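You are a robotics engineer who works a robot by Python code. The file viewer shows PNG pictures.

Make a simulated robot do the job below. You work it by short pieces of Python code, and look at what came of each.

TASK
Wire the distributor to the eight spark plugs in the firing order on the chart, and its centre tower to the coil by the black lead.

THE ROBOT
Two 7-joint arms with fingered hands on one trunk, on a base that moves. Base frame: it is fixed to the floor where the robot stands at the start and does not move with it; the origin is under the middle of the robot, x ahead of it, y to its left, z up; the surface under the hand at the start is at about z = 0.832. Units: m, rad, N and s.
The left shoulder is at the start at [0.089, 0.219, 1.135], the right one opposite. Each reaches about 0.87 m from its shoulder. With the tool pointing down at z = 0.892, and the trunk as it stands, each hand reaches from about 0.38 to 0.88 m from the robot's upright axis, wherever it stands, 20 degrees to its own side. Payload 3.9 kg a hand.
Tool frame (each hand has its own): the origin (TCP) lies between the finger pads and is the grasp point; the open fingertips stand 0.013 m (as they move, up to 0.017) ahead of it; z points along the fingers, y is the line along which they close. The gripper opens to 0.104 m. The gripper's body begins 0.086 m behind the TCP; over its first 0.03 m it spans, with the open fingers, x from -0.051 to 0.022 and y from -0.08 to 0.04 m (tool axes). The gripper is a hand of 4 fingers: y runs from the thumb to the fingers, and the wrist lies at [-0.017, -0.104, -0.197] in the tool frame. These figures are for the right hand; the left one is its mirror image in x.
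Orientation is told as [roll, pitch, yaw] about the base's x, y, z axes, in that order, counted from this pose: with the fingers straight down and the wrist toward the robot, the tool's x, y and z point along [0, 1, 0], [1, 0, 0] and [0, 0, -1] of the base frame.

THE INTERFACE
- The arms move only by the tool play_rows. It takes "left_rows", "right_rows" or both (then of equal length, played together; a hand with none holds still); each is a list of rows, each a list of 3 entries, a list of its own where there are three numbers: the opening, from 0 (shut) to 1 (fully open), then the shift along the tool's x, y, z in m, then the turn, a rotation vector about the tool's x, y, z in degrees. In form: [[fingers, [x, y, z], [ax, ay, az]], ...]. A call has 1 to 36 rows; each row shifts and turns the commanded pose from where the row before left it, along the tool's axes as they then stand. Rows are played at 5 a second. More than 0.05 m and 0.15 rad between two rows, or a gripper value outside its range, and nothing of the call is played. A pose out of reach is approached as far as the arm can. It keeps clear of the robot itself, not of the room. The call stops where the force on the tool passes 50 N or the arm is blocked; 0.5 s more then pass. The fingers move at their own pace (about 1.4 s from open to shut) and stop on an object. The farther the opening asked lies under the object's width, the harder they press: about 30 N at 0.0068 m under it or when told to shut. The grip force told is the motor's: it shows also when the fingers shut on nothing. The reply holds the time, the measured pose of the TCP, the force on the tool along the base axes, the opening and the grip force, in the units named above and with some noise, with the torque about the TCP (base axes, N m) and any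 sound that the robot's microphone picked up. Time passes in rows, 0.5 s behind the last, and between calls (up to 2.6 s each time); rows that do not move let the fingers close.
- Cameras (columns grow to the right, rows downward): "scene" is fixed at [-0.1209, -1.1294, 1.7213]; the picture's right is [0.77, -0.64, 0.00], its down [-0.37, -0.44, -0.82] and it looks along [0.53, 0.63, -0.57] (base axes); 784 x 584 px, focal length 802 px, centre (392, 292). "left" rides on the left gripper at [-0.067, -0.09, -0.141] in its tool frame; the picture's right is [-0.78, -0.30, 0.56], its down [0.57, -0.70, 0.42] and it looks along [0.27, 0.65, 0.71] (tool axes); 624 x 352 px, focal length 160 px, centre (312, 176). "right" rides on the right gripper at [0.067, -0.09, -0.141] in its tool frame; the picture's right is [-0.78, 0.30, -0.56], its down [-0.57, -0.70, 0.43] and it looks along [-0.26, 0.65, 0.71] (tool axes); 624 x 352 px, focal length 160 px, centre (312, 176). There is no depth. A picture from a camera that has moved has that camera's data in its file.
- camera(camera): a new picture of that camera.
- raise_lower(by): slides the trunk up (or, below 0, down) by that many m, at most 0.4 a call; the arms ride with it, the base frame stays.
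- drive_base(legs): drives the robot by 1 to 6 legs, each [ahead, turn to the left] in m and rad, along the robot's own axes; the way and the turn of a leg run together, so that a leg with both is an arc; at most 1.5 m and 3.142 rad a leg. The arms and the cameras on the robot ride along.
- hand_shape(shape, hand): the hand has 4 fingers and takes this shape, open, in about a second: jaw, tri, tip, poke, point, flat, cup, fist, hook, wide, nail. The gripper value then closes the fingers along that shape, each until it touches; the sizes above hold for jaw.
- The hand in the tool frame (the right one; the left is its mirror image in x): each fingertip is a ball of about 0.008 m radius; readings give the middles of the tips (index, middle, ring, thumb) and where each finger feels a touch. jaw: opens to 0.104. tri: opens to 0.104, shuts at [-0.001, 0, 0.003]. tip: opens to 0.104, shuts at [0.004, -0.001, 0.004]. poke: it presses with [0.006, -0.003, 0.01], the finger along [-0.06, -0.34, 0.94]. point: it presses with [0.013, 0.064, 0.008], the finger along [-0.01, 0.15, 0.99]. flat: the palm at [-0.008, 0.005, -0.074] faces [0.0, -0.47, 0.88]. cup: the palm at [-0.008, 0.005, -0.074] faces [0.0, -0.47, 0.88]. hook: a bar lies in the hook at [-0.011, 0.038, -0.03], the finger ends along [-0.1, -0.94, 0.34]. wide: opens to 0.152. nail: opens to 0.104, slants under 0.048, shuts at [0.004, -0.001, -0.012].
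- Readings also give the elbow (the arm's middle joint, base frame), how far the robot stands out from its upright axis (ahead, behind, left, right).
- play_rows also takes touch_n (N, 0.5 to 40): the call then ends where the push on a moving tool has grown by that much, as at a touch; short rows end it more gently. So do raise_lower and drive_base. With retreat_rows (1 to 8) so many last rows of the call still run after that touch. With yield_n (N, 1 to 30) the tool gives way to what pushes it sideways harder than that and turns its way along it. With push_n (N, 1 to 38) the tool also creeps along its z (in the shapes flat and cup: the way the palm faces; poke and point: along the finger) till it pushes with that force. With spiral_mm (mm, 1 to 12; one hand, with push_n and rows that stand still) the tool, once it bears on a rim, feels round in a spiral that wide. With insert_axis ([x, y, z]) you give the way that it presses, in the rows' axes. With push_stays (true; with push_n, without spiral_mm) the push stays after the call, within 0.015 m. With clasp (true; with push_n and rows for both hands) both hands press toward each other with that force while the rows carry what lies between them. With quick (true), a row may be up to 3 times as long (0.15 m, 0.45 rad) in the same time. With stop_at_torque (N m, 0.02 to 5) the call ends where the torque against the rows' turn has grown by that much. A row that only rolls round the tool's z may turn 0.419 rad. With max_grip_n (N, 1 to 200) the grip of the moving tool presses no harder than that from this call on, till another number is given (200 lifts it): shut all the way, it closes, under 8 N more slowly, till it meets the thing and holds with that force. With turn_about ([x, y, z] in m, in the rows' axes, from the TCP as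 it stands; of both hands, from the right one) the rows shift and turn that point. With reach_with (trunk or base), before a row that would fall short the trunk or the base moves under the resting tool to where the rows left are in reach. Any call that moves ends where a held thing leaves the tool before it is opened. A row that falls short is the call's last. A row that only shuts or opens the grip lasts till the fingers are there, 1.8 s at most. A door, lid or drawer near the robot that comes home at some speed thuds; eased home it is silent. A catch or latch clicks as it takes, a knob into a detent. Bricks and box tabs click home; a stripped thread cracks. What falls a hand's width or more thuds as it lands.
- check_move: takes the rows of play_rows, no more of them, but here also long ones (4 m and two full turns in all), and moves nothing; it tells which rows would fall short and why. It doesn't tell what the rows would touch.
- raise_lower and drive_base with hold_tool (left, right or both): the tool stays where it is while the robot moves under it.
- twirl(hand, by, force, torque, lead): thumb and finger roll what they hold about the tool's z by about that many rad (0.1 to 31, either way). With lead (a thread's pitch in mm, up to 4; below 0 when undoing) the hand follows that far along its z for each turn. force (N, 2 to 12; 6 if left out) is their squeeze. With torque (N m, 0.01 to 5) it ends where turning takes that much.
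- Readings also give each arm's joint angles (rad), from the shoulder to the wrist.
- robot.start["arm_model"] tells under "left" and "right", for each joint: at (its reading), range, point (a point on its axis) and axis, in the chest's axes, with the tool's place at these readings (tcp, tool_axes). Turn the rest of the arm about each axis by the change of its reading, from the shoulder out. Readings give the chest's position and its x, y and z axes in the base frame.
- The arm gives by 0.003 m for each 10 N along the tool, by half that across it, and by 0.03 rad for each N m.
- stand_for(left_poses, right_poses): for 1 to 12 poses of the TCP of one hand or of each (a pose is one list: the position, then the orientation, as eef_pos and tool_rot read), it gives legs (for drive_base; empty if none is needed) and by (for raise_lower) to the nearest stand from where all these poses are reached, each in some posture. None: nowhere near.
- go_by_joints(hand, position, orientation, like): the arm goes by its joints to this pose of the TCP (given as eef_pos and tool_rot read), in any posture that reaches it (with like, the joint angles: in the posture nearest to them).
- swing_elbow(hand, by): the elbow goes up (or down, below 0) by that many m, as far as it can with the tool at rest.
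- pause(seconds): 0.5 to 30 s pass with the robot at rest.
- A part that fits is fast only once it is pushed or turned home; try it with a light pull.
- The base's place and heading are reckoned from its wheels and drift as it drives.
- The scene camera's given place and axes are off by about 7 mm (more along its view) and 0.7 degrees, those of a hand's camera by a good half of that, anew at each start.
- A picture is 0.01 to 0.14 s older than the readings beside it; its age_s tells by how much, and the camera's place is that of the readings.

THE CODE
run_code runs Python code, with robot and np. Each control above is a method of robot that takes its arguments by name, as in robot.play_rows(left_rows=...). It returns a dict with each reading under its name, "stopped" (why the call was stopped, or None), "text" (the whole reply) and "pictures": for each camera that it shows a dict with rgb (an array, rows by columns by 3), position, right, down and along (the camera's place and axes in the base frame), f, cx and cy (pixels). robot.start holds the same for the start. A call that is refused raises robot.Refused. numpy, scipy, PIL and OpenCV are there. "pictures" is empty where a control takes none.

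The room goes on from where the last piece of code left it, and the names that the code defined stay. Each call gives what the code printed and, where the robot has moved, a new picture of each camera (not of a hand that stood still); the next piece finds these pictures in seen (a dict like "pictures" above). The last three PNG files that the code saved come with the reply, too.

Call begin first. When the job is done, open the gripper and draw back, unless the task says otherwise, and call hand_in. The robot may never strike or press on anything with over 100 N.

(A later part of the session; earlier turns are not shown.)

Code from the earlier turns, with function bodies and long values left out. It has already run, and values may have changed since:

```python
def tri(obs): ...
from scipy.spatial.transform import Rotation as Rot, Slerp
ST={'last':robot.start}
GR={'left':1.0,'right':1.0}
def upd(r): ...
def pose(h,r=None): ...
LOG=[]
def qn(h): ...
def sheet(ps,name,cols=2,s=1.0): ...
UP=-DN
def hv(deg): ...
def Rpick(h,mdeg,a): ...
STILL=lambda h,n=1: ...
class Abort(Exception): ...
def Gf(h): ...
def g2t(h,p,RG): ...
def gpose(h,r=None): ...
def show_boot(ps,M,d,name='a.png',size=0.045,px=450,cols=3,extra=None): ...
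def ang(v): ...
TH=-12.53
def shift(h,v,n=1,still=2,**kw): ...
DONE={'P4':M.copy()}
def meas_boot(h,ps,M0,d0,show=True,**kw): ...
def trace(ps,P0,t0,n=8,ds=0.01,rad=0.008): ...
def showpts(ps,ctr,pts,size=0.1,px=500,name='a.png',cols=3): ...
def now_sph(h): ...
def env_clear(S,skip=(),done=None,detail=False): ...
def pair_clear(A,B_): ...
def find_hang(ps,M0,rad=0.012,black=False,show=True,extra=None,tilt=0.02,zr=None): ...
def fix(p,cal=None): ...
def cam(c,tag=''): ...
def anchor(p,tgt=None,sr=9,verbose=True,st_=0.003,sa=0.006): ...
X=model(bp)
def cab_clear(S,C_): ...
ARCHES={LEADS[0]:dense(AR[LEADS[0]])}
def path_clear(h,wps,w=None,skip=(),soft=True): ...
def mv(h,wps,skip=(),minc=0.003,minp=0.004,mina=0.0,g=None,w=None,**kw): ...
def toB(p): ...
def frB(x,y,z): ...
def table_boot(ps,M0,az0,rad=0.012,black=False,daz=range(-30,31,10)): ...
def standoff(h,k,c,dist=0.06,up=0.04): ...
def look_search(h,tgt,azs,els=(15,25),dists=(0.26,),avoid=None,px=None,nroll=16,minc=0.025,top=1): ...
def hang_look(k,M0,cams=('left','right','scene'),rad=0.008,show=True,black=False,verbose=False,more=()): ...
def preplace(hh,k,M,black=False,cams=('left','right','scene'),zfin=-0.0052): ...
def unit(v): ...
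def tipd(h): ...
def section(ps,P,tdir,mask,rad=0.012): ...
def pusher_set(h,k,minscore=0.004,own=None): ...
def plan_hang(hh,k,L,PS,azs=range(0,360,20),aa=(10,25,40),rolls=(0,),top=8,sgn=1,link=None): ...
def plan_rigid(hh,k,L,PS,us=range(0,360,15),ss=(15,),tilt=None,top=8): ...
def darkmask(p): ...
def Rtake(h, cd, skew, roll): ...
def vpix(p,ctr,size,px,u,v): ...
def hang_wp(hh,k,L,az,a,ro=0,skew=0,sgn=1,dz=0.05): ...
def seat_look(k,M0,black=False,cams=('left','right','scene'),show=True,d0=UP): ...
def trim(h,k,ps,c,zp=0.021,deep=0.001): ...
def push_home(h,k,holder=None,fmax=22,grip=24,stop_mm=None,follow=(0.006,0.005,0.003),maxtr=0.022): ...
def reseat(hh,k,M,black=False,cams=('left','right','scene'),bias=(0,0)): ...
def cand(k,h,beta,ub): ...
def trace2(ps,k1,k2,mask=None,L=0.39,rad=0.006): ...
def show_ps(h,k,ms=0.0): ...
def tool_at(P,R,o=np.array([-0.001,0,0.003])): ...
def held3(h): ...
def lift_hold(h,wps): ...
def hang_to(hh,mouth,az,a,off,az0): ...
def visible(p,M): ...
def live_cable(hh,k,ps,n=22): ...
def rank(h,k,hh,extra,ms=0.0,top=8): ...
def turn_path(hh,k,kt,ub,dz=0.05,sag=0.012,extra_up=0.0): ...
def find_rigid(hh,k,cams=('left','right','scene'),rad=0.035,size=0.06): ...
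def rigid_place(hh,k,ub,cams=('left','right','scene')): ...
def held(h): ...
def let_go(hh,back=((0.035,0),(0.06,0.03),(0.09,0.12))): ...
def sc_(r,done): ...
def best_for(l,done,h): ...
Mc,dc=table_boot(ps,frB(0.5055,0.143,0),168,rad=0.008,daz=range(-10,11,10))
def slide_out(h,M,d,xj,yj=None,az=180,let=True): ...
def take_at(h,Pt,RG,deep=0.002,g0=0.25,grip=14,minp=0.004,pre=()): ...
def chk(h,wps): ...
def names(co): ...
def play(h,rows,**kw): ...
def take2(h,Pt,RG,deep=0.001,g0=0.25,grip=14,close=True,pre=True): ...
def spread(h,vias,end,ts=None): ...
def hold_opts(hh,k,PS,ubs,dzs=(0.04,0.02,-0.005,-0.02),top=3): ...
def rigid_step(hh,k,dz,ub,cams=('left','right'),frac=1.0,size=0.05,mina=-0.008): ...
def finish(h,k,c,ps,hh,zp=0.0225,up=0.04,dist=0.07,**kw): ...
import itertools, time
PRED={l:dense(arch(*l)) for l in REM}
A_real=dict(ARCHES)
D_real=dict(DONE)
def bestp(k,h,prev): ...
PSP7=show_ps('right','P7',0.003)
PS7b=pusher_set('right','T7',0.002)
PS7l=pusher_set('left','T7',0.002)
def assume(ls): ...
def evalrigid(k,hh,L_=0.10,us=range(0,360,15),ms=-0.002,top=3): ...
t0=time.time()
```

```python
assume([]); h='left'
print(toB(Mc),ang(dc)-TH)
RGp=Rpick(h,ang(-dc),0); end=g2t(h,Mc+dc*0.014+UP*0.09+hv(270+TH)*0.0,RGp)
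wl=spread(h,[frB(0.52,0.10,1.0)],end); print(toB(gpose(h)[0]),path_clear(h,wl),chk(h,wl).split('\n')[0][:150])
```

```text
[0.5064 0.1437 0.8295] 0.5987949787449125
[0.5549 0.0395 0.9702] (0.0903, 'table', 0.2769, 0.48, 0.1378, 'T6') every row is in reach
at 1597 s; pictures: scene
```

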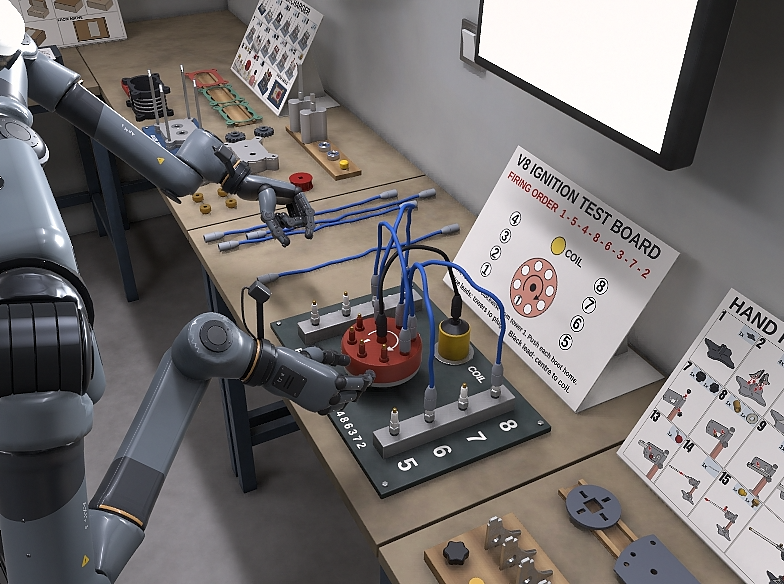

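```python
mv(h,wl,step=0.025,g=0.28,touch_n=5,exact=True); print(qn(h))
ps=[anchor(cam('left'),Mc,verbose=True),anchor(cam('scene'),Mc,verbose=False)]
M,d=table_boot(ps,Mc,ang(-dc),rad=0.008,daz=range(-10,11,5)); show_boot(ps,M,d)
```

```text
[ 1.134  1.628 -1.724  1.538 -0.501  0.923  1.349]
left anchor mm [1.  0.4 0.1] deg [-0.04 -0.03  0.01] n 6 rms 0.27
boot [0.5056 0.143  0.8295] 168.0530359030909 [1.32, 0.97]
at 1606 s; pictures: scene, left, a.png
```

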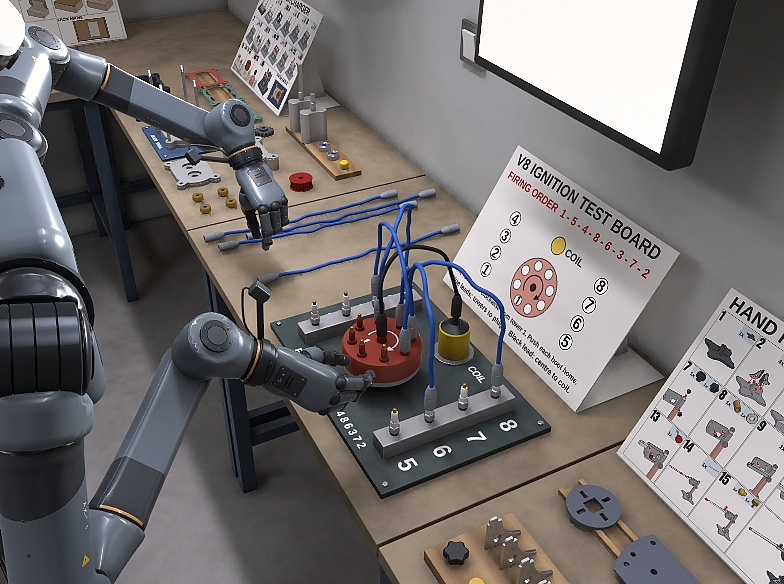

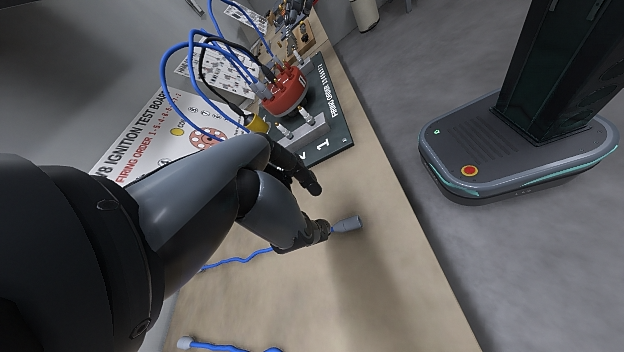

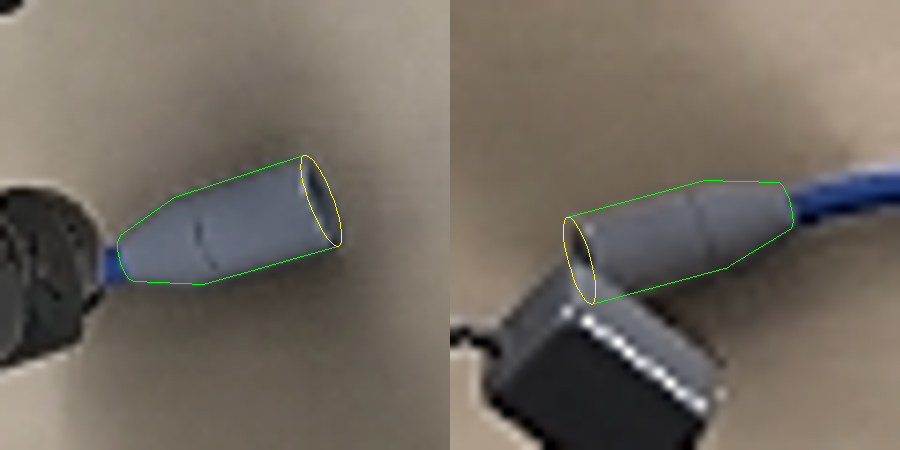

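```python
slide_out('left',M,d,0.322,yj=0.13,let=False); print(ST['last']['left_grip_width'],toB(gpose('left')[0]),qn('left'))
```

```text
left p=[0.541, 0.0289, 0.8333] rpy=[  0.    0.2 -88.6] F=[-0.3, 0.1, -0.1] w=0.0302 gf=0.1 q=[1.01, 1.46, -1.78, 1.41, -0.38, 0.82, 1.18] STOP:stopped in row 11 (left hand): the force on the tool changed by as much as was asked; the commanded pose now l {'left_touch': [[-0.0129, 0.0222, 0.0127], None, None, None]}
pinch z 0.01010241574638826
0.0148 [[-0.0061, 0.0072, 0.0018], None, None, [-0.0001, -0.0091, 0.0041]]
0.0135 [[-0.0057, 0.0073, 0.003], None, None, [-0.0019, -0.0093, 0.0044]]
0.0135 [0.2929 0.1306 0.8331] [ 0.703  2.004 -1.855  2.114 -0.298  0.536  0.757]
at 1623 s; pictures: scene, left
```

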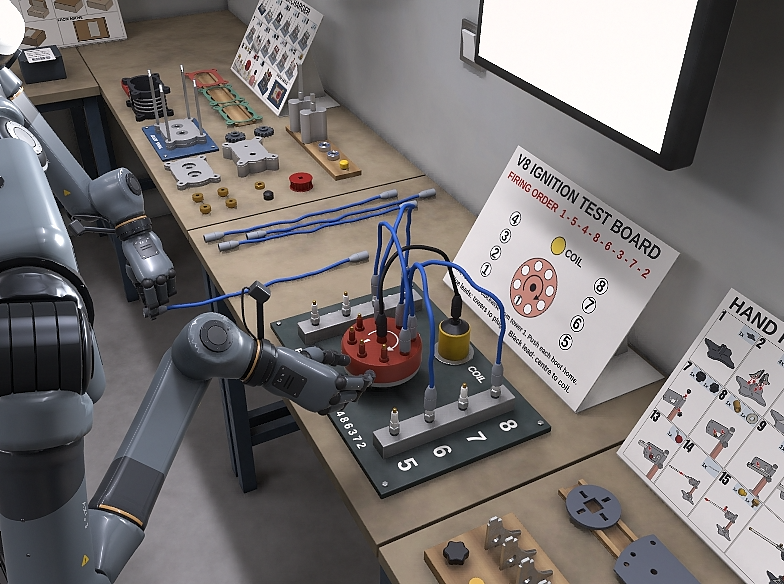

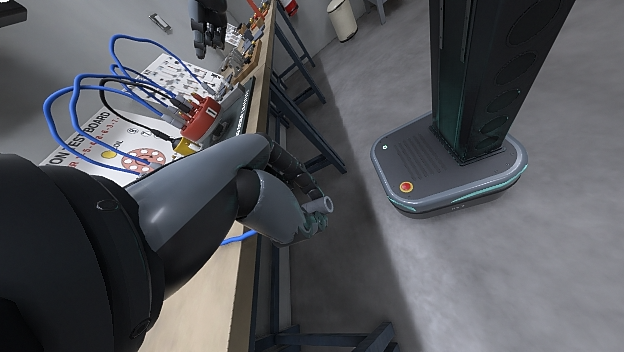

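```python
def droop_let(h,az=180):
    g_=gpose(h)[0]; m=hv(az+TH)
    mv(h,[g2t(h,g_-UP*0.03-m*0.004,Rpick(h,az+TH,-12)),g2t(h,g_-UP*0.06-m*0.016,Rpick(h,az+TH,-24))],step=0.008,astep=0.06,touch_n=4); print(ST['last'][h+'_grip_width'])
    GR[h]=0.32; play(h,STILL(h,5)); g2_,RG=gpose(h)
    mv(h,[g2t(h,g2_-RG[:,2]*0.04,RG),g2t(h,g_+UP*0.04-m*0.04,Rpick(h,az+TH,-10))],step=0.015,touch_n=4)
droop_let('left')
Pq=frB(0.417,0.131,0.82); ps=[anchor(cam('left'),Pq,verbose=True),anchor(cam('scene'),Pq,verbose=False)]
showpts(ps,Pq,[Pq],0.14,650);
```

```text
0.013
left anchor mm [ 1.1  0.7 -0.3] deg [-0.01  0.03  0.12] n 2 rms 0.27
at 1634 s; pictures: scene, left, a.png
```

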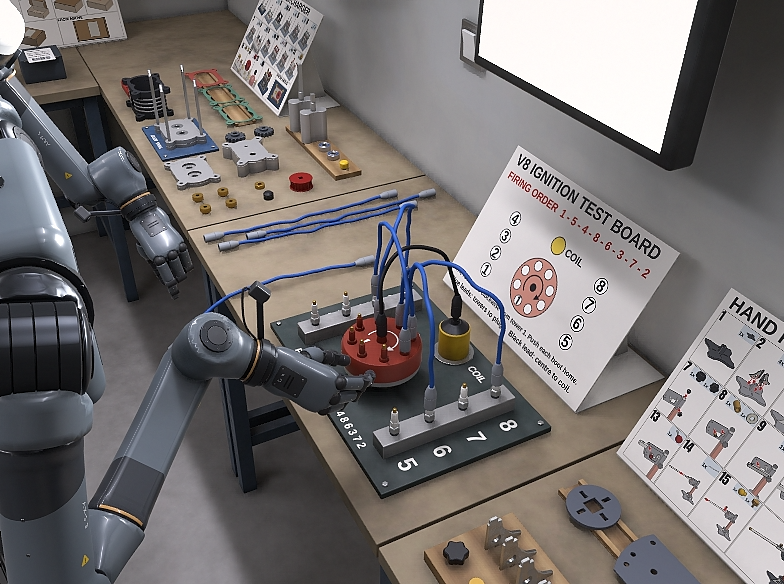

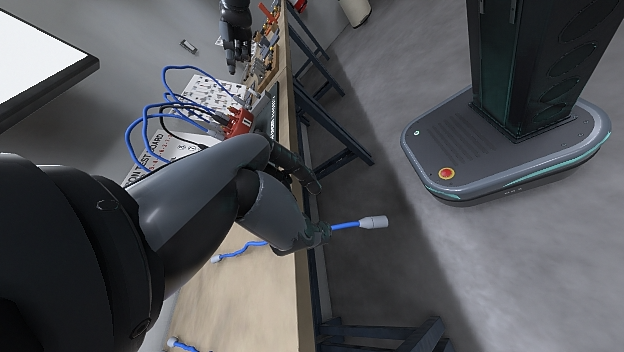

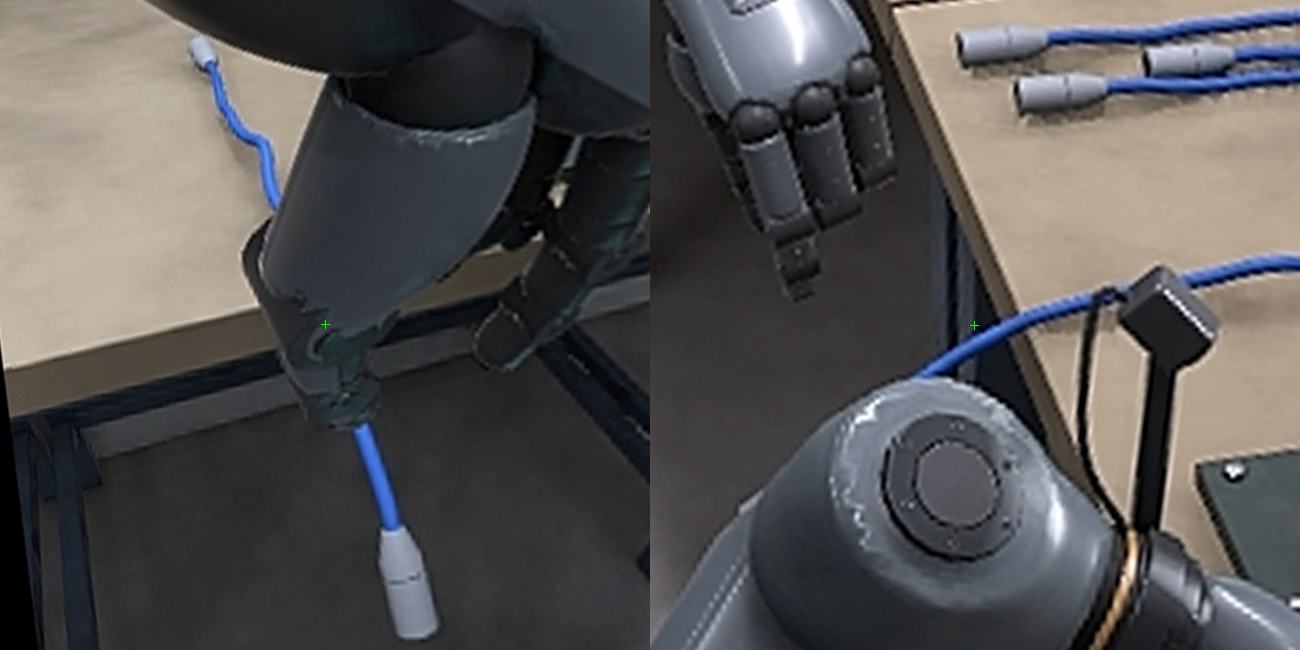

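```python
cP7=cand('P7','right',42,270); soR=standoff('right','P7',cP7,0.11,0.06)
wr=spread('right',[frB(0.53,-0.46,1.02)],soR); print(cP7['q'].round(2),path_clear('right',wr),chk('right',wr+[standoff('right','P7',cP7,0.0,0.01)]).split('\n')[0][:150])
mv('right',wr,step=0.025,touch_n=5); print(qn('right'))
mv('left',[g2t('left',frB(0.40,0.085,0.86),Rpick('left',180+TH,-10))],step=0.02,touch_n=4)
ps=[anchor(cam('left'),Pq,verbose=True),anchor(cam('scene'),Pq,verbose=False)]
showpts(ps,Pq,[Pq],0.14,650);
```

```text
[ 0.31  0.72 -0.44  1.81  0.84 -0.92  1.05] (0.0501, 'rightstuff', 0.2849, -0.01, 0.0553, 'T5') right hand would fall short: row 5, 6 (row 5: the arm would meet the robot's body; short by 0.008 m and 0.035 rad; another posture of the arm reaches 
right hand would fall short: row 5, 6 (row 5: the arm would meet the robot's body; short by 0.008 m and 0.035 rad; another posture of the arm reaches the last pose; with reach_with the robot looks for a place from which the rows are in reach)
Traceback (most recent call last):
  File "code277", line 3, in <module>
    mv('right',wr,step=0.025,touch_n=5); print(qn('right'))
    ~~^^^^^^^^^^^^^^^^^^^^^^^^^^^^^^^^^
  File "code67", line 20, in mv
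    kw.setdefault('quiet',True); r=goto(h,*wps[-1],via=wps[:-1],g=g,**kw)
                                   ~~~~^^^^^^^^^^^^^^^^^^^^^^^^^^^^^^^^^^
  File "code16", line 8, in goto
    if 'every row' not in t: print(t.split('\n')[0]); raise Abort('reach')
                                                      ^^^^^^^^^^^^^^^^^^^^
Abort: reach
at 1634 s; pictures: scene
```

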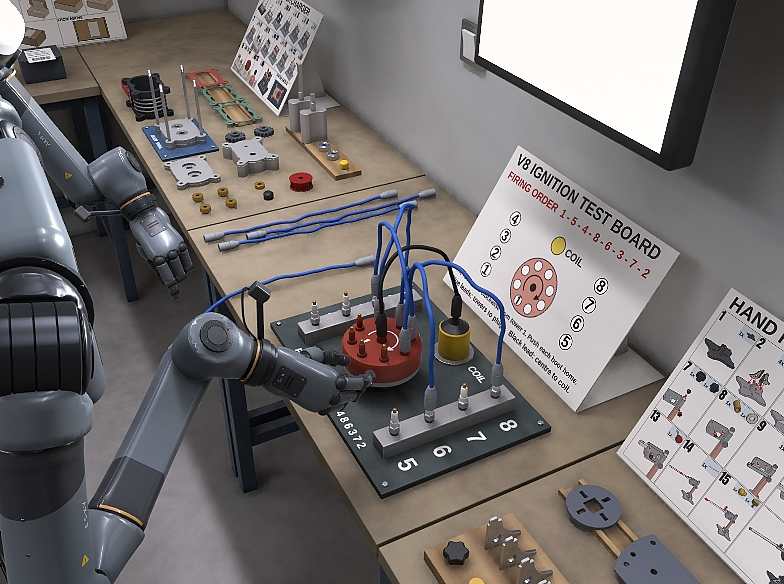

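```python
def auto(h,end,after=(),minc=0.02,mina=0.012,minp=0.02,n=40,sd=0.06,seed=0,skip=(),extra=None,go=True,step=0.025,g=None,vias=None):
    rg_=np.random.default_rng(seed); g_=gpose(h)[0]; ge=end[0]+end[1]@Gf(h)[0]; cands=[]
    if extra is not None: ARCHES[('xx','xx')]=extra
    try:
        c0=path_clear(h,[pose(h)],skip=skip); w=None if g is None else max(ST['last'][h+'_grip_width'],0.104*g)
        for i in range(n):
            if i==0: wp=[end] if vias is None else spread(h,vias,end)
            else:
                base=[(g_+ge)/2] if vias is None else vias
                vs=[b+rg_.normal(0,sd,3)*[1,1,0.7]+UP*0.02 for b in base]
                wp=spread(h,vs,end,ts=np.sort(rg_.uniform(0.15,0.85,len(vs))))
            pc=path_clear(h,wp,skip=skip,w=w)
            if pc[0]>=min(minc,c0[0]-0.002) and pc[2]>=min(minp,c0[2]-0.002) and pc[4]>=min(mina,c0[4]-0.002):
                if 'every row' in chk(h,wp+list(after)): print('auto',i,pc); break
            cands.append(pc)
        else:
            print(sorted(cands,key=lambda p:-min(p[0],p[2],p[4]))[:4]); raise Abort('no way')
    finally: ARCHES.pop(('xx','xx'),None)
    if go: mv(h,wp,step=step,touch_n=5,g=g,skip=skip,mina=-0.02,minc=0.0,minp=0.0)
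    return wp
auto('right',soR,after=[standoff('right','P7',cP7,0.0,0.01)],vias=[frB(0.55,-0.45,1.0)],sd=0.035); print(qn('right'))
mv('left',[g2t('left',frB(0.40,0.085,0.86),Rpick('left',180+TH,-10))],step=0.02,touch_n=4)
ps=[anchor(cam('left'),Pq,verbose=True),anchor(cam('scene'),Pq,verbose=False)]
showpts(ps,Pq,[Pq],0.14,650);
```

```text
auto 0 (0.0501, 'rightstuff', 0.2939, 0.05, 0.0451, 'T5')
[ 0.391  1.222 -0.489  1.82   1.375 -0.749  0.942]
left anchor mm [0.6 0.1 0.4] deg [ 0.   -0.01  0.06] n 3 rms 0.14
at 1649 s; pictures: scene, right, left, a.png
```

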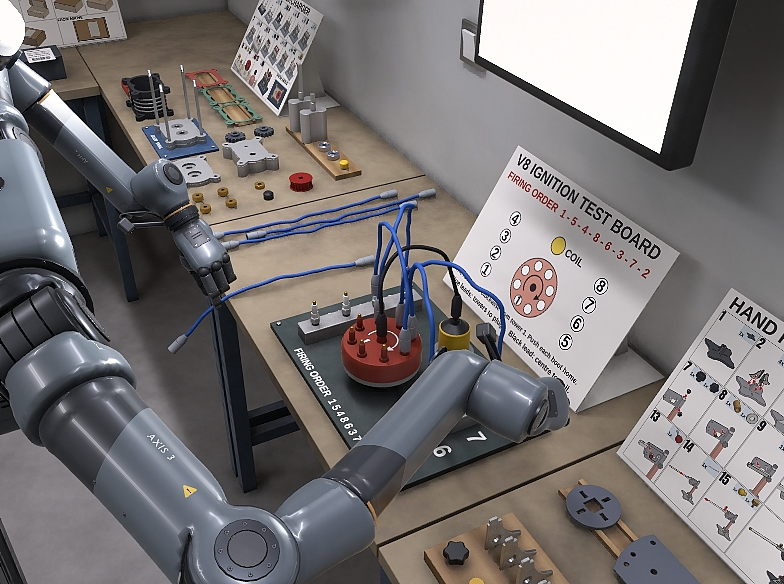

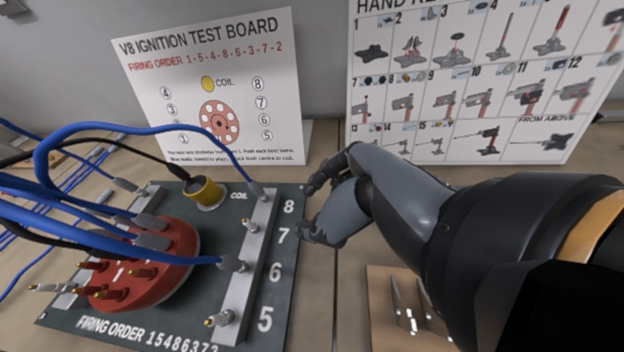

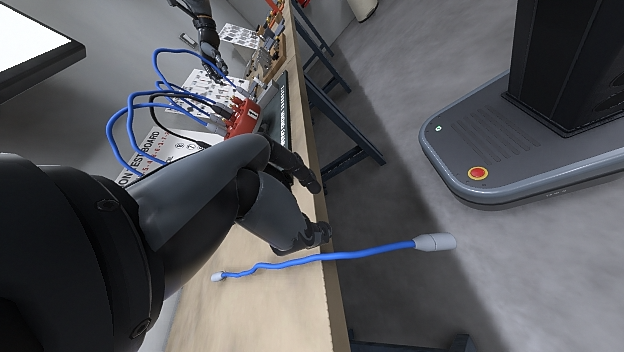

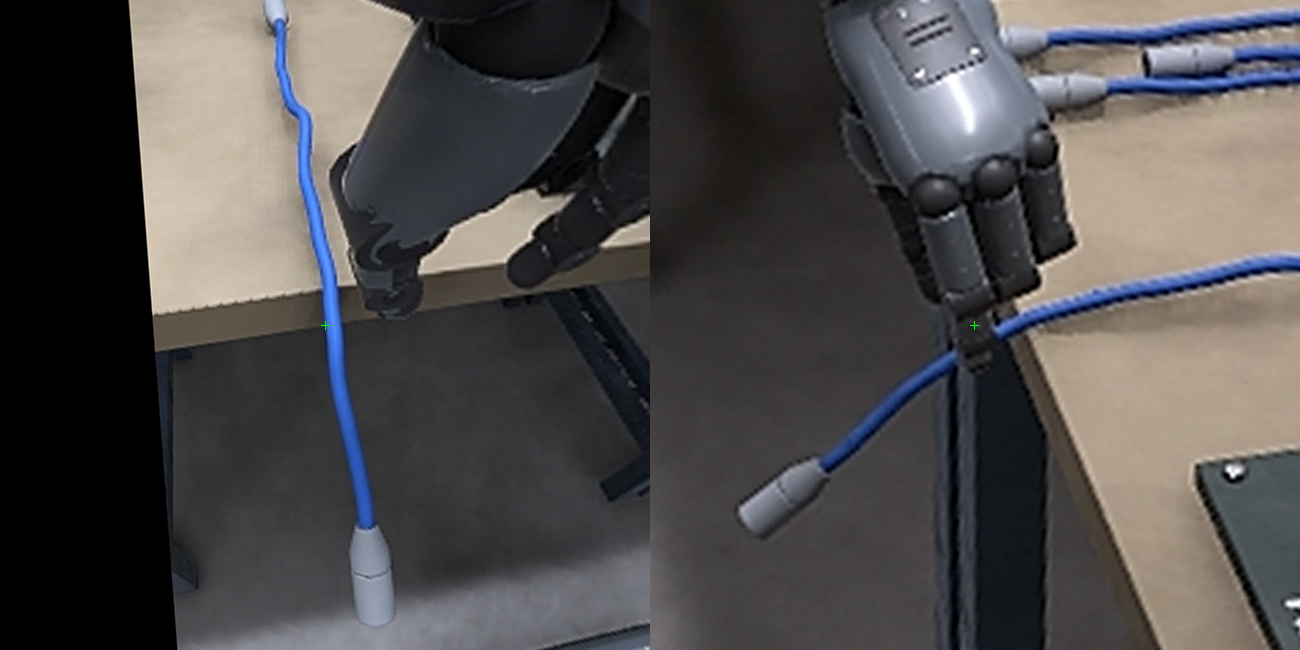

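```python
sc_prev=[p for p in LOG if p['cam']=='scene'][-2]
Jb=tri([vpix(ps[0],Pq,0.14,650,368,527),vpix(ps[1],Pq,0.14,650,172,467)]); print(toB(Jb))
T_,s_=trace(ps,Jb,unit(Pq-Jb),n=7,rad=0.006); T2_,s2=trace([ps[0],sc_prev],T_[-1],unit(T_[-1]-T_[-2]),n=7,rad=0.006); T_=np.vstack([T_,T2_[1:]])
print(toB(T_).round(4),s_,s2)
showpts([ps[0],ps[1],sc_prev],Pq,T_,0.1,550);
```

```text
[0.3471 0.1248 0.7596]
[[0.3471 0.1248 0.7596]
 [0.3551 0.1249 0.7655]
 [0.3627 0.1252 0.7719]
 [0.3699 0.1259 0.7786]
 [0.3772 0.1266 0.7853]
 [0.3846 0.1274 0.7918]
 [0.3927 0.1281 0.7975]
 [0.4012 0.1282 0.8026]
 [0.4092 0.1281 0.8083]
 [0.4175 0.1269 0.8135]
 [0.4259 0.1263 0.8187]
 [0.4349 0.1251 0.8227]
 [0.4444 0.1245 0.8256]
 [0.4542 0.1247 0.8272]
 [0.4641 0.125  0.8282]] [0.95, 0.96, 0.96, 0.96, 0.97, 0.96, 0.97] [0.99, 0.99, 0.99, 0.93, 0.88, 0.87, 0.88]
at 1649 s; pictures: a.png
```

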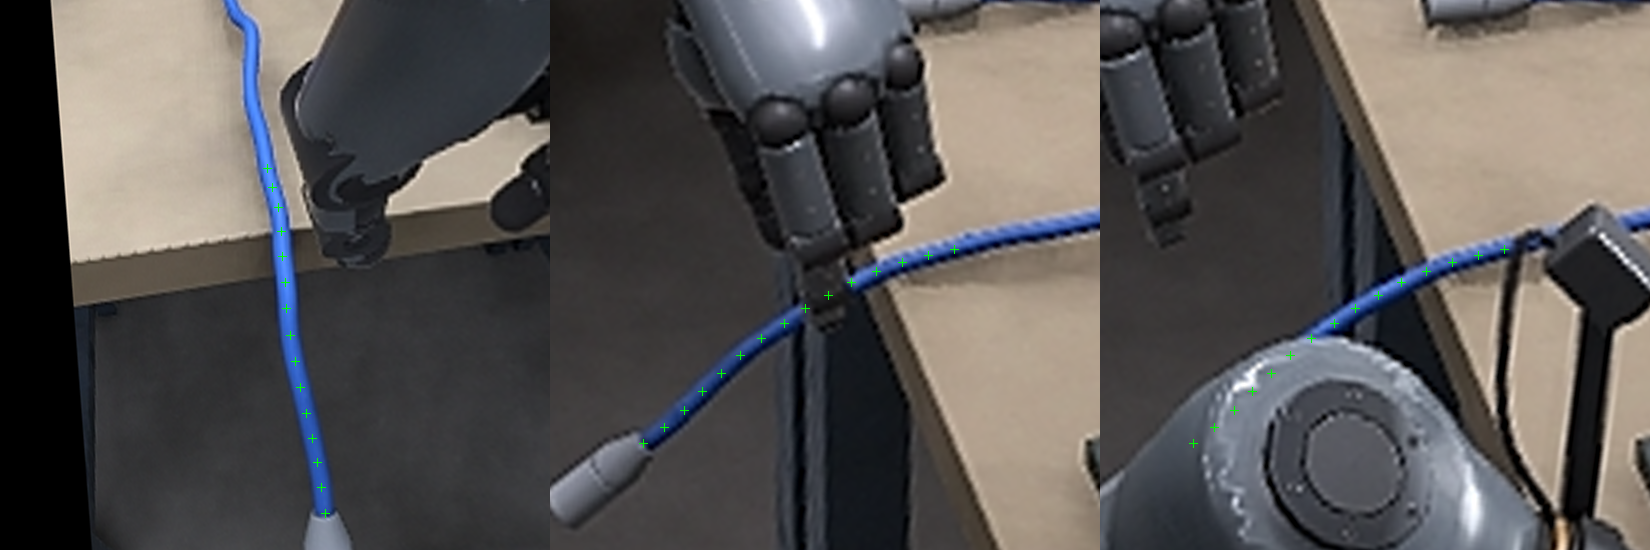

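```python
Pt=T_[9]+0.15*(T_[10]-T_[9]); cd=unit(T_[7]-T_[11]); RG=Rtake('left',cd,18,0); print(toB(Pt),np.degrees(np.arcsin(cd[2])),ang(cd)-TH)
mv('left',[g2t('left',Pt-RG[:,2]*0.05,RG)],step=0.012,g=0.25)
take2('left',Pt,RG,deep=0.001);
```

```text
[0.4188 0.1268 0.8143] -30.660090106037412 174.6424032884157
err mm (tool) [ 0.1 -0.8 -0.5] None
tipd 0.0204 [-0.007, 0.006, 0.0053] [-0.0001, -0.0132, 0.004] None
at 1659 s; pictures: scene, left, a.png
```

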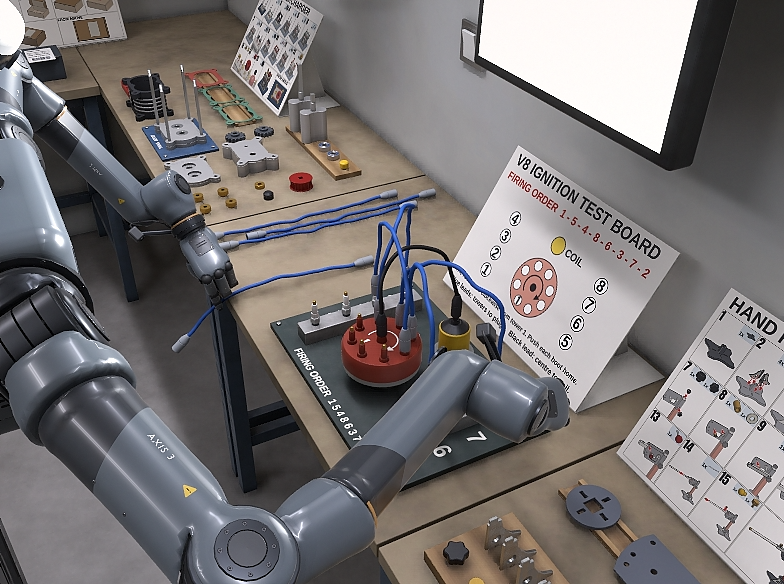

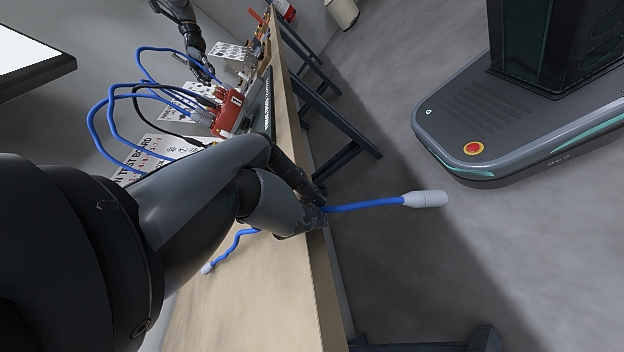

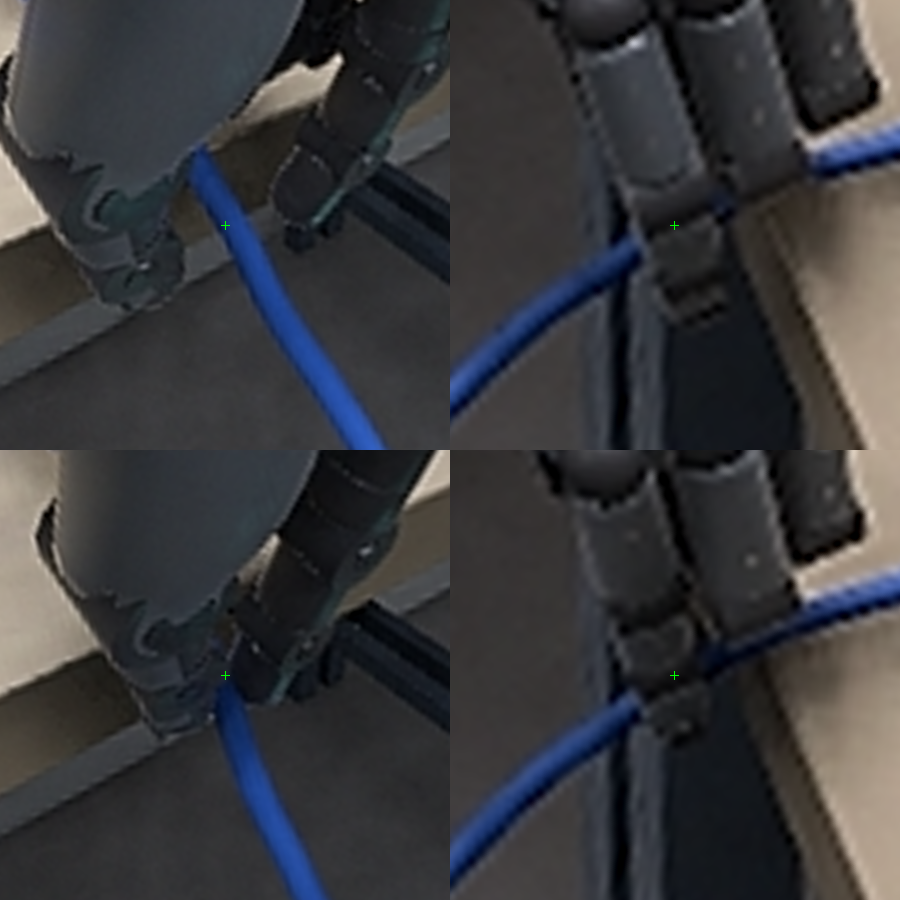

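```python
h='left'; shift(h,UP*0.012,3,4); print(tipd(h)); held(h)
lift_hold(h,[(frB(0.425,0.125,0.88),Rpick(h,178+TH,8)),(frB(0.44,0.12,0.97),Rpick(h,180+TH,24)),(frB(0.45,0.11,1.08),Rpick(h,180+TH,36)),(frB(0.45,0.10,1.17),Rpick(h,180+TH,38)),(frB(0.44,0.08,1.26),Rpick(h,180+TH,38))])
upd(robot.pause(seconds=2)); print(qn(h))
```

```text
0.0198
0.0198 [-0.007, 0.0053, 0.0055] [-0.0001, -0.0132, 0.004]
0.0198 [-0.007, 0.0053, 0.0055] [-0.0001, -0.0132, 0.004]
0.0198 [-0.007, 0.0053, 0.0055] [-0.0001, -0.0132, 0.004]
0.0198 [-0.007, 0.0053, 0.0055] [-0.0001, -0.0132, 0.004]
0.0198 [-0.007, 0.0053, 0.0055] [-0.0001, -0.0132, 0.004]
[ 1.447  1.569 -1.248  1.398 -0.576  1.967  2.405]
at 1685 s; pictures: scene, left
```

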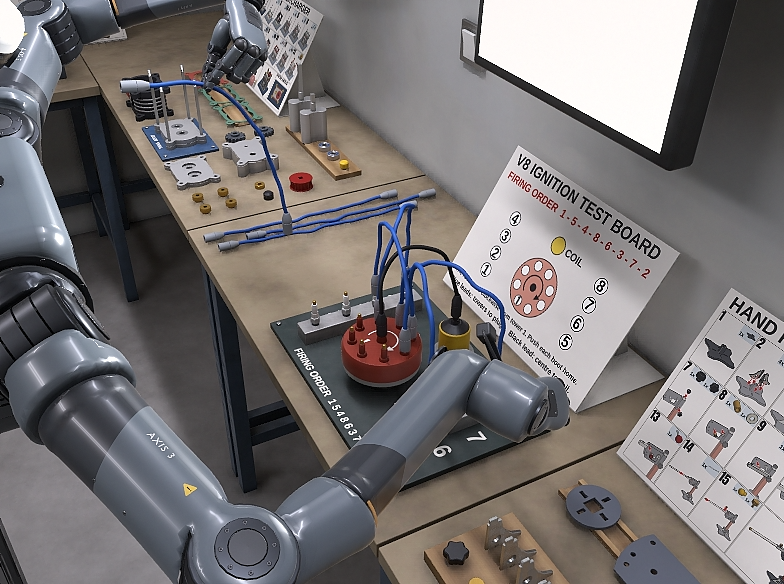

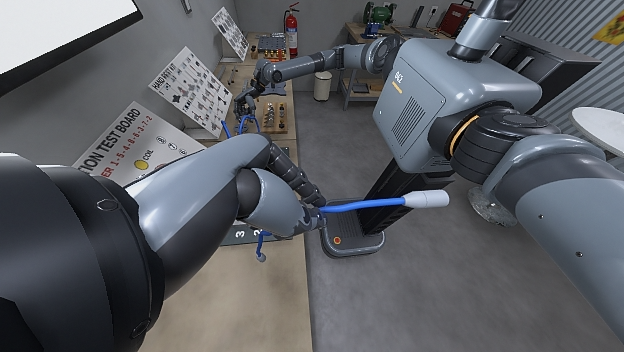

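```python
pl=cam('left'); psn=cam('scene'); gl=gpose('left')[0]
M0=tri([(fix(pl),261,259),(fix(psn),287,234)]); print(toB(M0))
M,d=find_hang([pl,psn],M0,rad=0.02,zr=0.02,show=False); ims=show_boot([pl,psn],M,d,None)
OFF=M-gl; AZ0=180; print('OFF',toB(M)-toB(gl))
Jb=tri([(fix(pl),405,201),(fix(psn),149,85)]); Mb=tri([(fix(pl),446,198),(fix(psn),123,87)]); db=unit(Jb-Mb)
Mr,dr=meas_boot('left',[pl,psn],Jb-db*0.042,db,show=False,rgs=(3,2,1.5)); sheet(ims+show_boot([pl,psn],Mr,dr,None),'a.png',4)
def tail_pts(hh,mouth,az,off,az0):
    o=Rot.from_euler('z',az-az0,degrees=True).apply(off); g_=np.array(mouth)-o; t=np.linspace(0,1,30)[:,None]
    Pm=np.array(mouth)+UP*t*(-o[2])-o*[1,1,0]*t**3.2
    return np.c_[Pm,np.where(t[:,0]<0.14,0.01,0.004)]
def carry_chk(hh,path,a):
    oth=now_sph('left' if hh=='right' else 'right'); res=[]
    for (m0,a0),(m1,a1) in zip(path,path[1:]):
        w=[1,1,1]
        for t in np.linspace(0,1,10):
            T=tail_pts(hh,m0+(m1-m0)*t,a0+(a1-a0)*t,OFF,AZ0); w=np.minimum(w,[pair_clear(T,oth),min(cab_clear(T,C_) for C_ in ARCHES.values()),env_clear(T)[0]])
        res.append((w*1e3).round().tolist())
    wps=[hang_to(hh,m_,az_,a,OFF,AZ0) for m_,az_ in path[1:]]; print('other/arch/env',res,path_clear(hh,wps),chk(hh,wps).split('\n')[0][:150]); return wps
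path=[(M,180),(frB(0.52,-0.08,0.985),190),(frB(0.51,-0.28,0.985),200),(frB(0.54,-0.415,0.97),205),(frB(0.62,-0.42,0.96),205),(frB(0.655,-0.39,0.945),205)]
wps=carry_chk('left',path,38)
```

```text
[0.5524 0.0757 0.9618]
hang [ 0.5532 -0.0436  0.9643] [0.0006 0.0013 1.    ] [1.07, 0.8] [1.07, 0.82]
OFF [ 0.1117 -0.0052 -0.2968]
mouth [0.3192 0.0198 1.2789] axis [ 0.9589 -0.2642 -0.1034] in tool [-0.1131 -0.0338  0.0697] [ 0.8109  0.2494 -0.5294]
other/arch/env [[390.0, 121.0, 64.0], [218.0, 66.0, 46.0], [93.0, 42.0, 53.0], [43.0, 20.0, 40.0], [43.0, 33.0, 27.0]] (0.1619, 'light', 0.1064, 0.05, 0.1648, 'T5') every row is in reach
at 1685 s; pictures: scene, a.png
```

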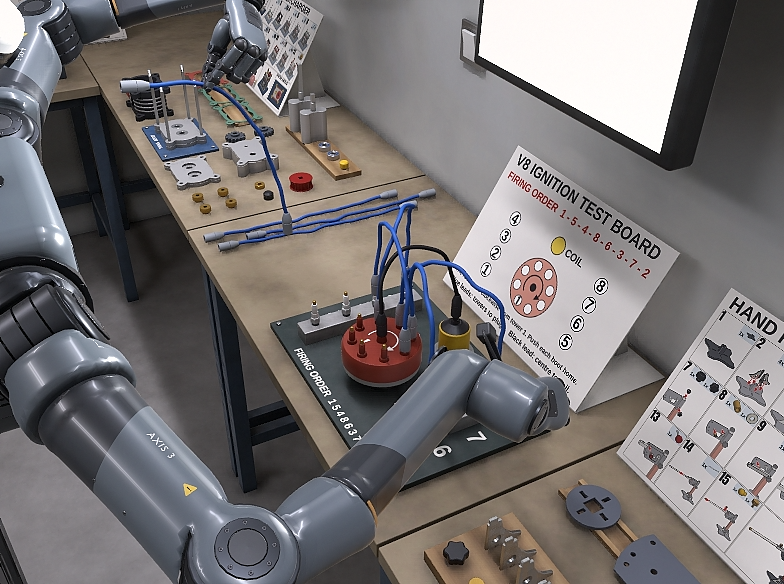

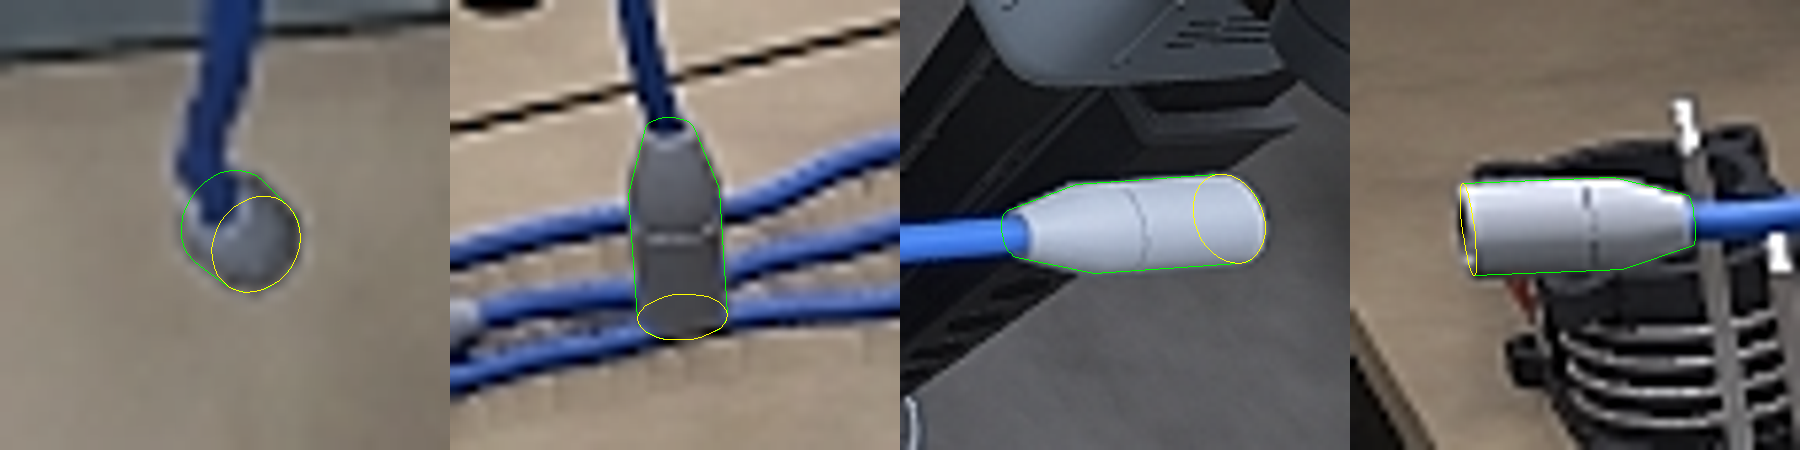

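```python
mv('left',wps,step=0.014,astep=0.05,touch_n=4); held('left'); upd(robot.pause(seconds=2)); print(tipd('left'),qn('left'))
Mexp=path[-1][0]
M,ps=hang_look('P7',Mexp,rad=0.015); print(toB(M))
```

```text
0.0198 [ 2.234  0.408 -2.199  1.063  0.271  1.031  2.808]
using ['left?', 'right'] hang [ 0.5544 -0.5183  0.9428] [ 0.0148 -0.0022  0.9999] [0.71, 0.9] [0.73, 0.9]
  rel mm [ -7.4 -14.1  36.2]
[ 0.6543 -0.3886  0.9428]
at 1715 s; pictures: scene, left, a.png
```

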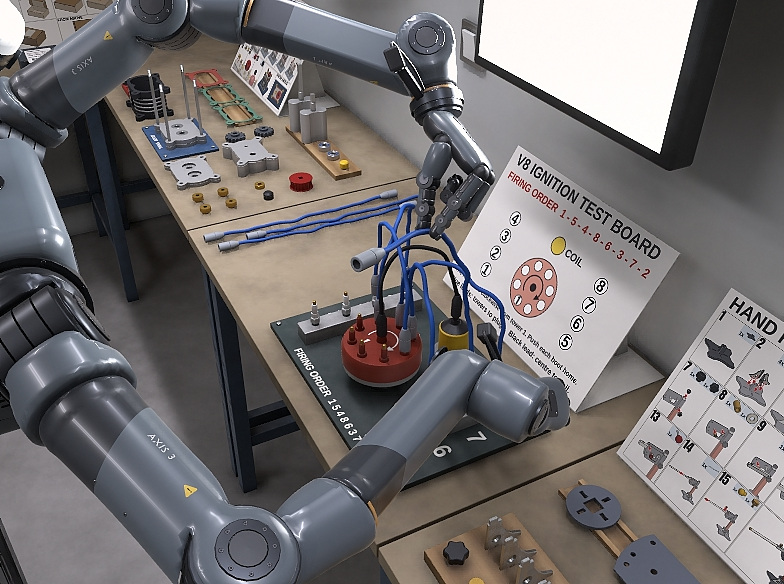

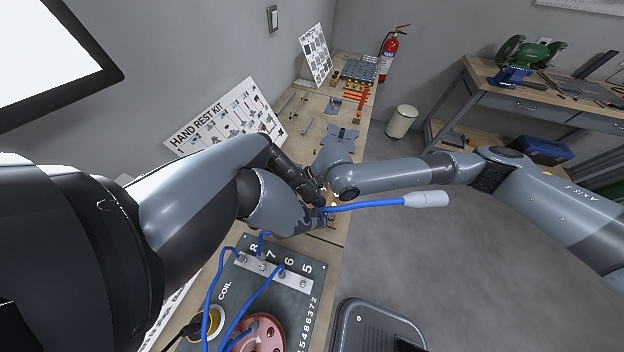

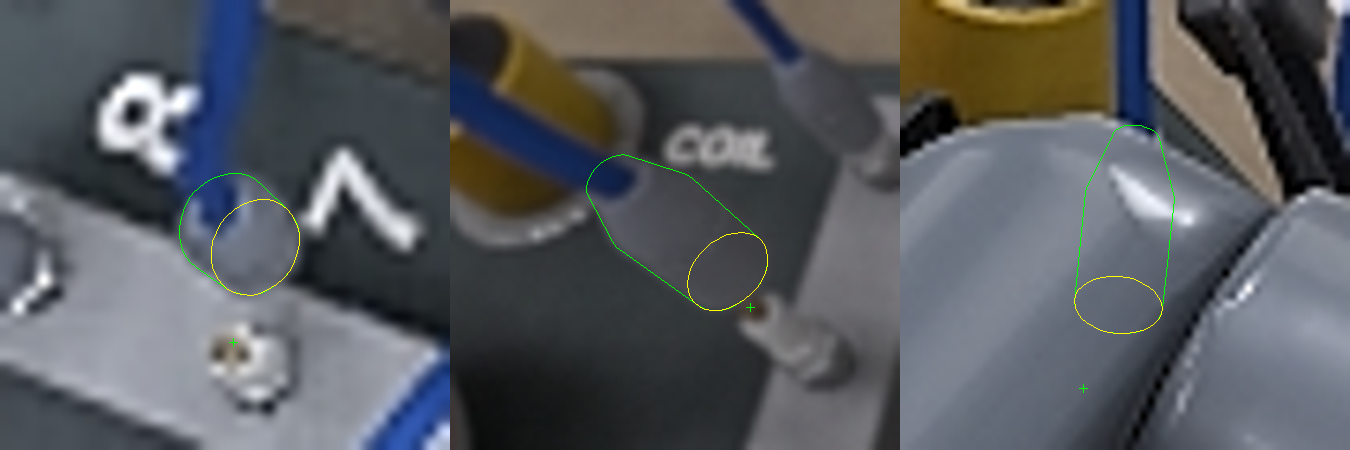

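```python
tp=tail_pts('left',X['P7']+UP*0.01,205,OFF,AZ0)[:,:3]; tp=np.vstack([tp,tail_pts('left',M,205,OFF,AZ0)[:,:3]])
LP=look_search('right',X['P7']+UP*0.015,list(range(280,340,10))+[190,200],els=(15,25,35),dists=(0.2,0.26),avoid=tp,minc=0.02)
print(toB(LP[0]),LP[1][:,2].round(2),path_clear('right',[LP]),chk('right',[LP,soR]).split('\n')[0])
```

```text
[(200, 25, np.float64(0.0), 0.43), (190, 15, np.float64(0.0), 0.7), (190, 15, np.float64(0.0), 0.52), (200, 15, np.float64(0.0), 0.65), (200, 15, np.float64(0.0), 0.56)]
[ 0.5847 -0.5206  0.9367] [ 0.64  0.07 -0.76] (0.0334, 'rightstuff', 0.1053, 0.41, 0.0986, 'T5') every row is in reach
at 1715 s; pictures: scene
```

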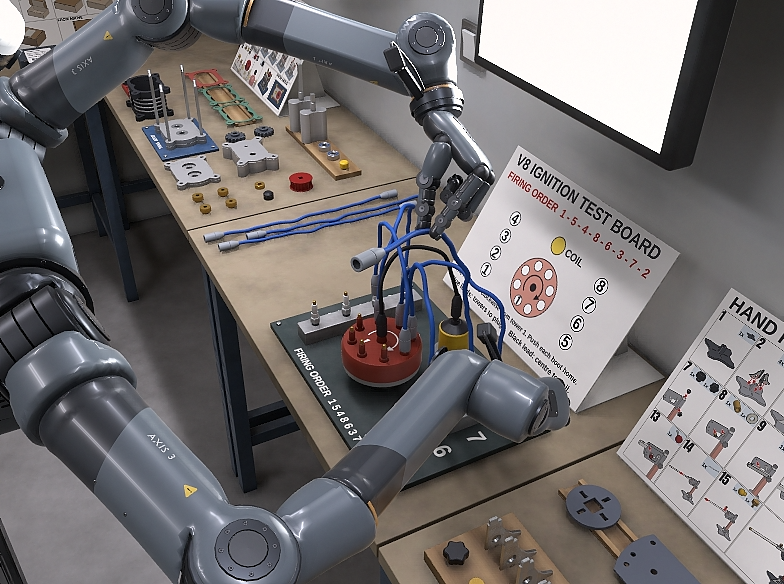

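```python
mv('right',[LP],step=0.02,touch_n=5); print(qn('right'))
M,ps=hang_look('P7',M,rad=0.008,show=False)
tg=X['P7']+UP*0.014; shift('left',tg-M,12,8); held('left')
M,ps=hang_look('P7',tg,rad=0.008)
```

```text
[-0.309  0.7   -0.241  2.094 -0.419 -0.578  1.506]
using ['left?', 'right', 'scene'] hang [ 0.5551 -0.5192  0.9427] [ 0.0013 -0.0049  1.    ] [0.73, 1.11, 0.99] [0.76, 1.11, 1.02]
  rel mm [ -6.8 -14.9  36.1]
using ['left?', 'right', 'scene'] hang [ 0.5612 -0.5053  0.9206] [-0.002   0.0004  1.    ] [0.69, 0.96, 0.97] [0.79, 1.0, 0.98]
  rel mm [-0.6 -1.  14. ]
at 1724 s; pictures: scene, right, left, a.png
```

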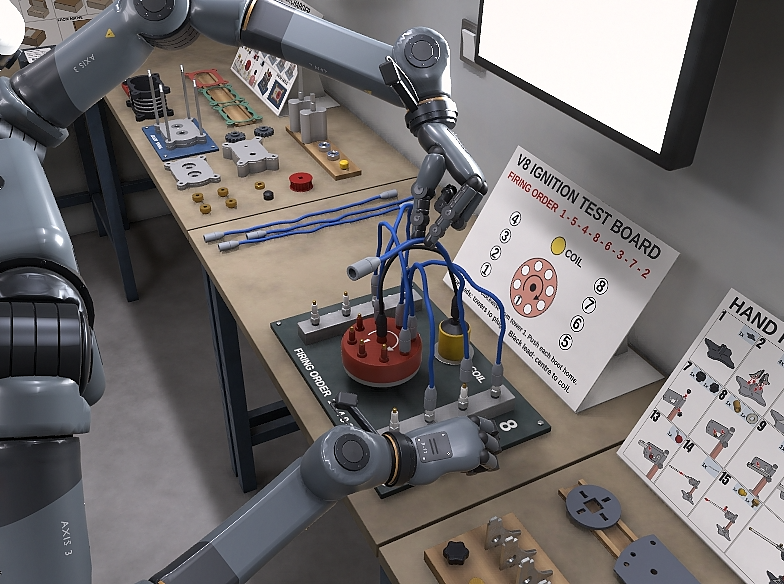

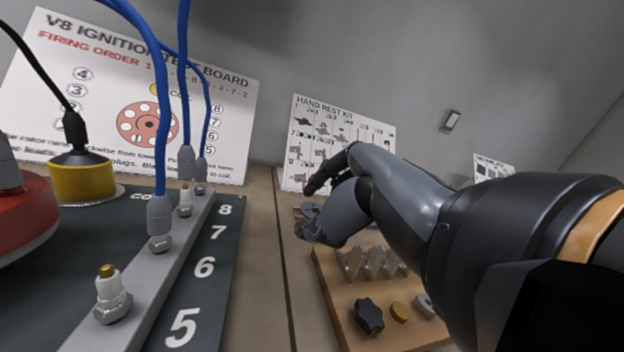

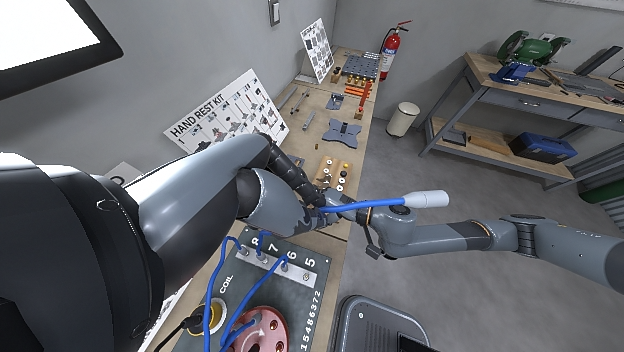

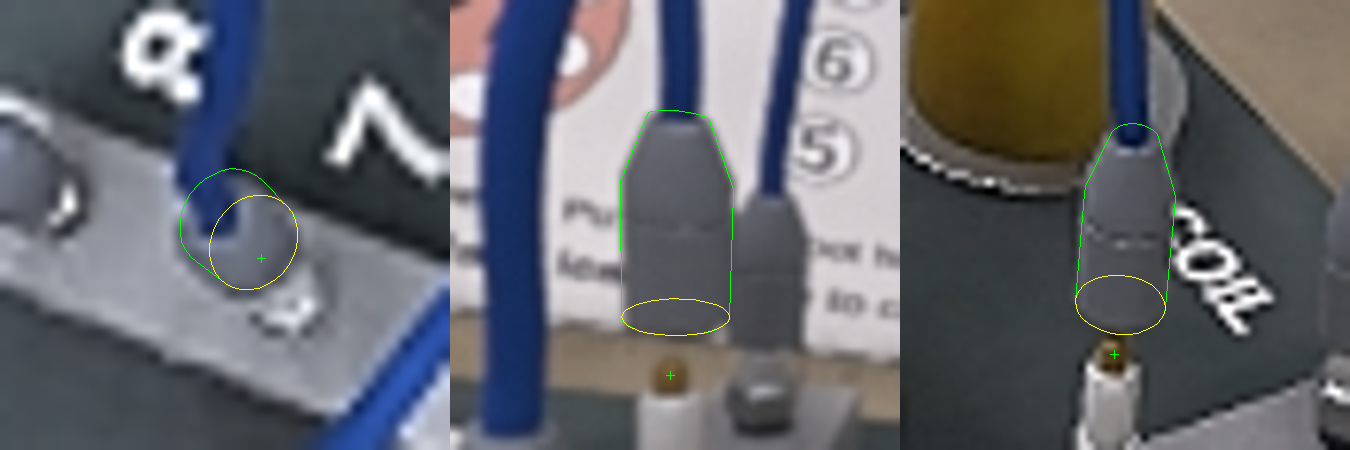

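```python
M=preplace('left','P7',M,cams=('right','scene'))
M,d,ps=seat_look('P7',M,cams=('right','scene'),show=True)
if np.linalg.norm((M-X['P7'])[:2])>0.0016: M,d,ps=reseat('left','P7',M,cams=('right','scene'))
```

```text
using ['right', 'scene'] hang [ 0.5622 -0.5041  0.9159] [-0.0014 -0.0015  1.    ] [0.99, 0.95] [0.99, 0.97]
  rel mm [0.3 0.2 9.3]
using ['right?', 'scene'] hang [ 0.5617 -0.505   0.9012] [-0.0011  0.0018  1.    ] [0.84, 0.93] [0.9, 0.96]
  rel mm [-0.1 -0.7 -5.4]
mouth rel [ 0.8 -0.5 -5.2] top rel [-2.9 -1.2 36.7] [0.84, 0.96] ['right', 'scene']
at 1728 s; pictures: scene, left, a.png
```

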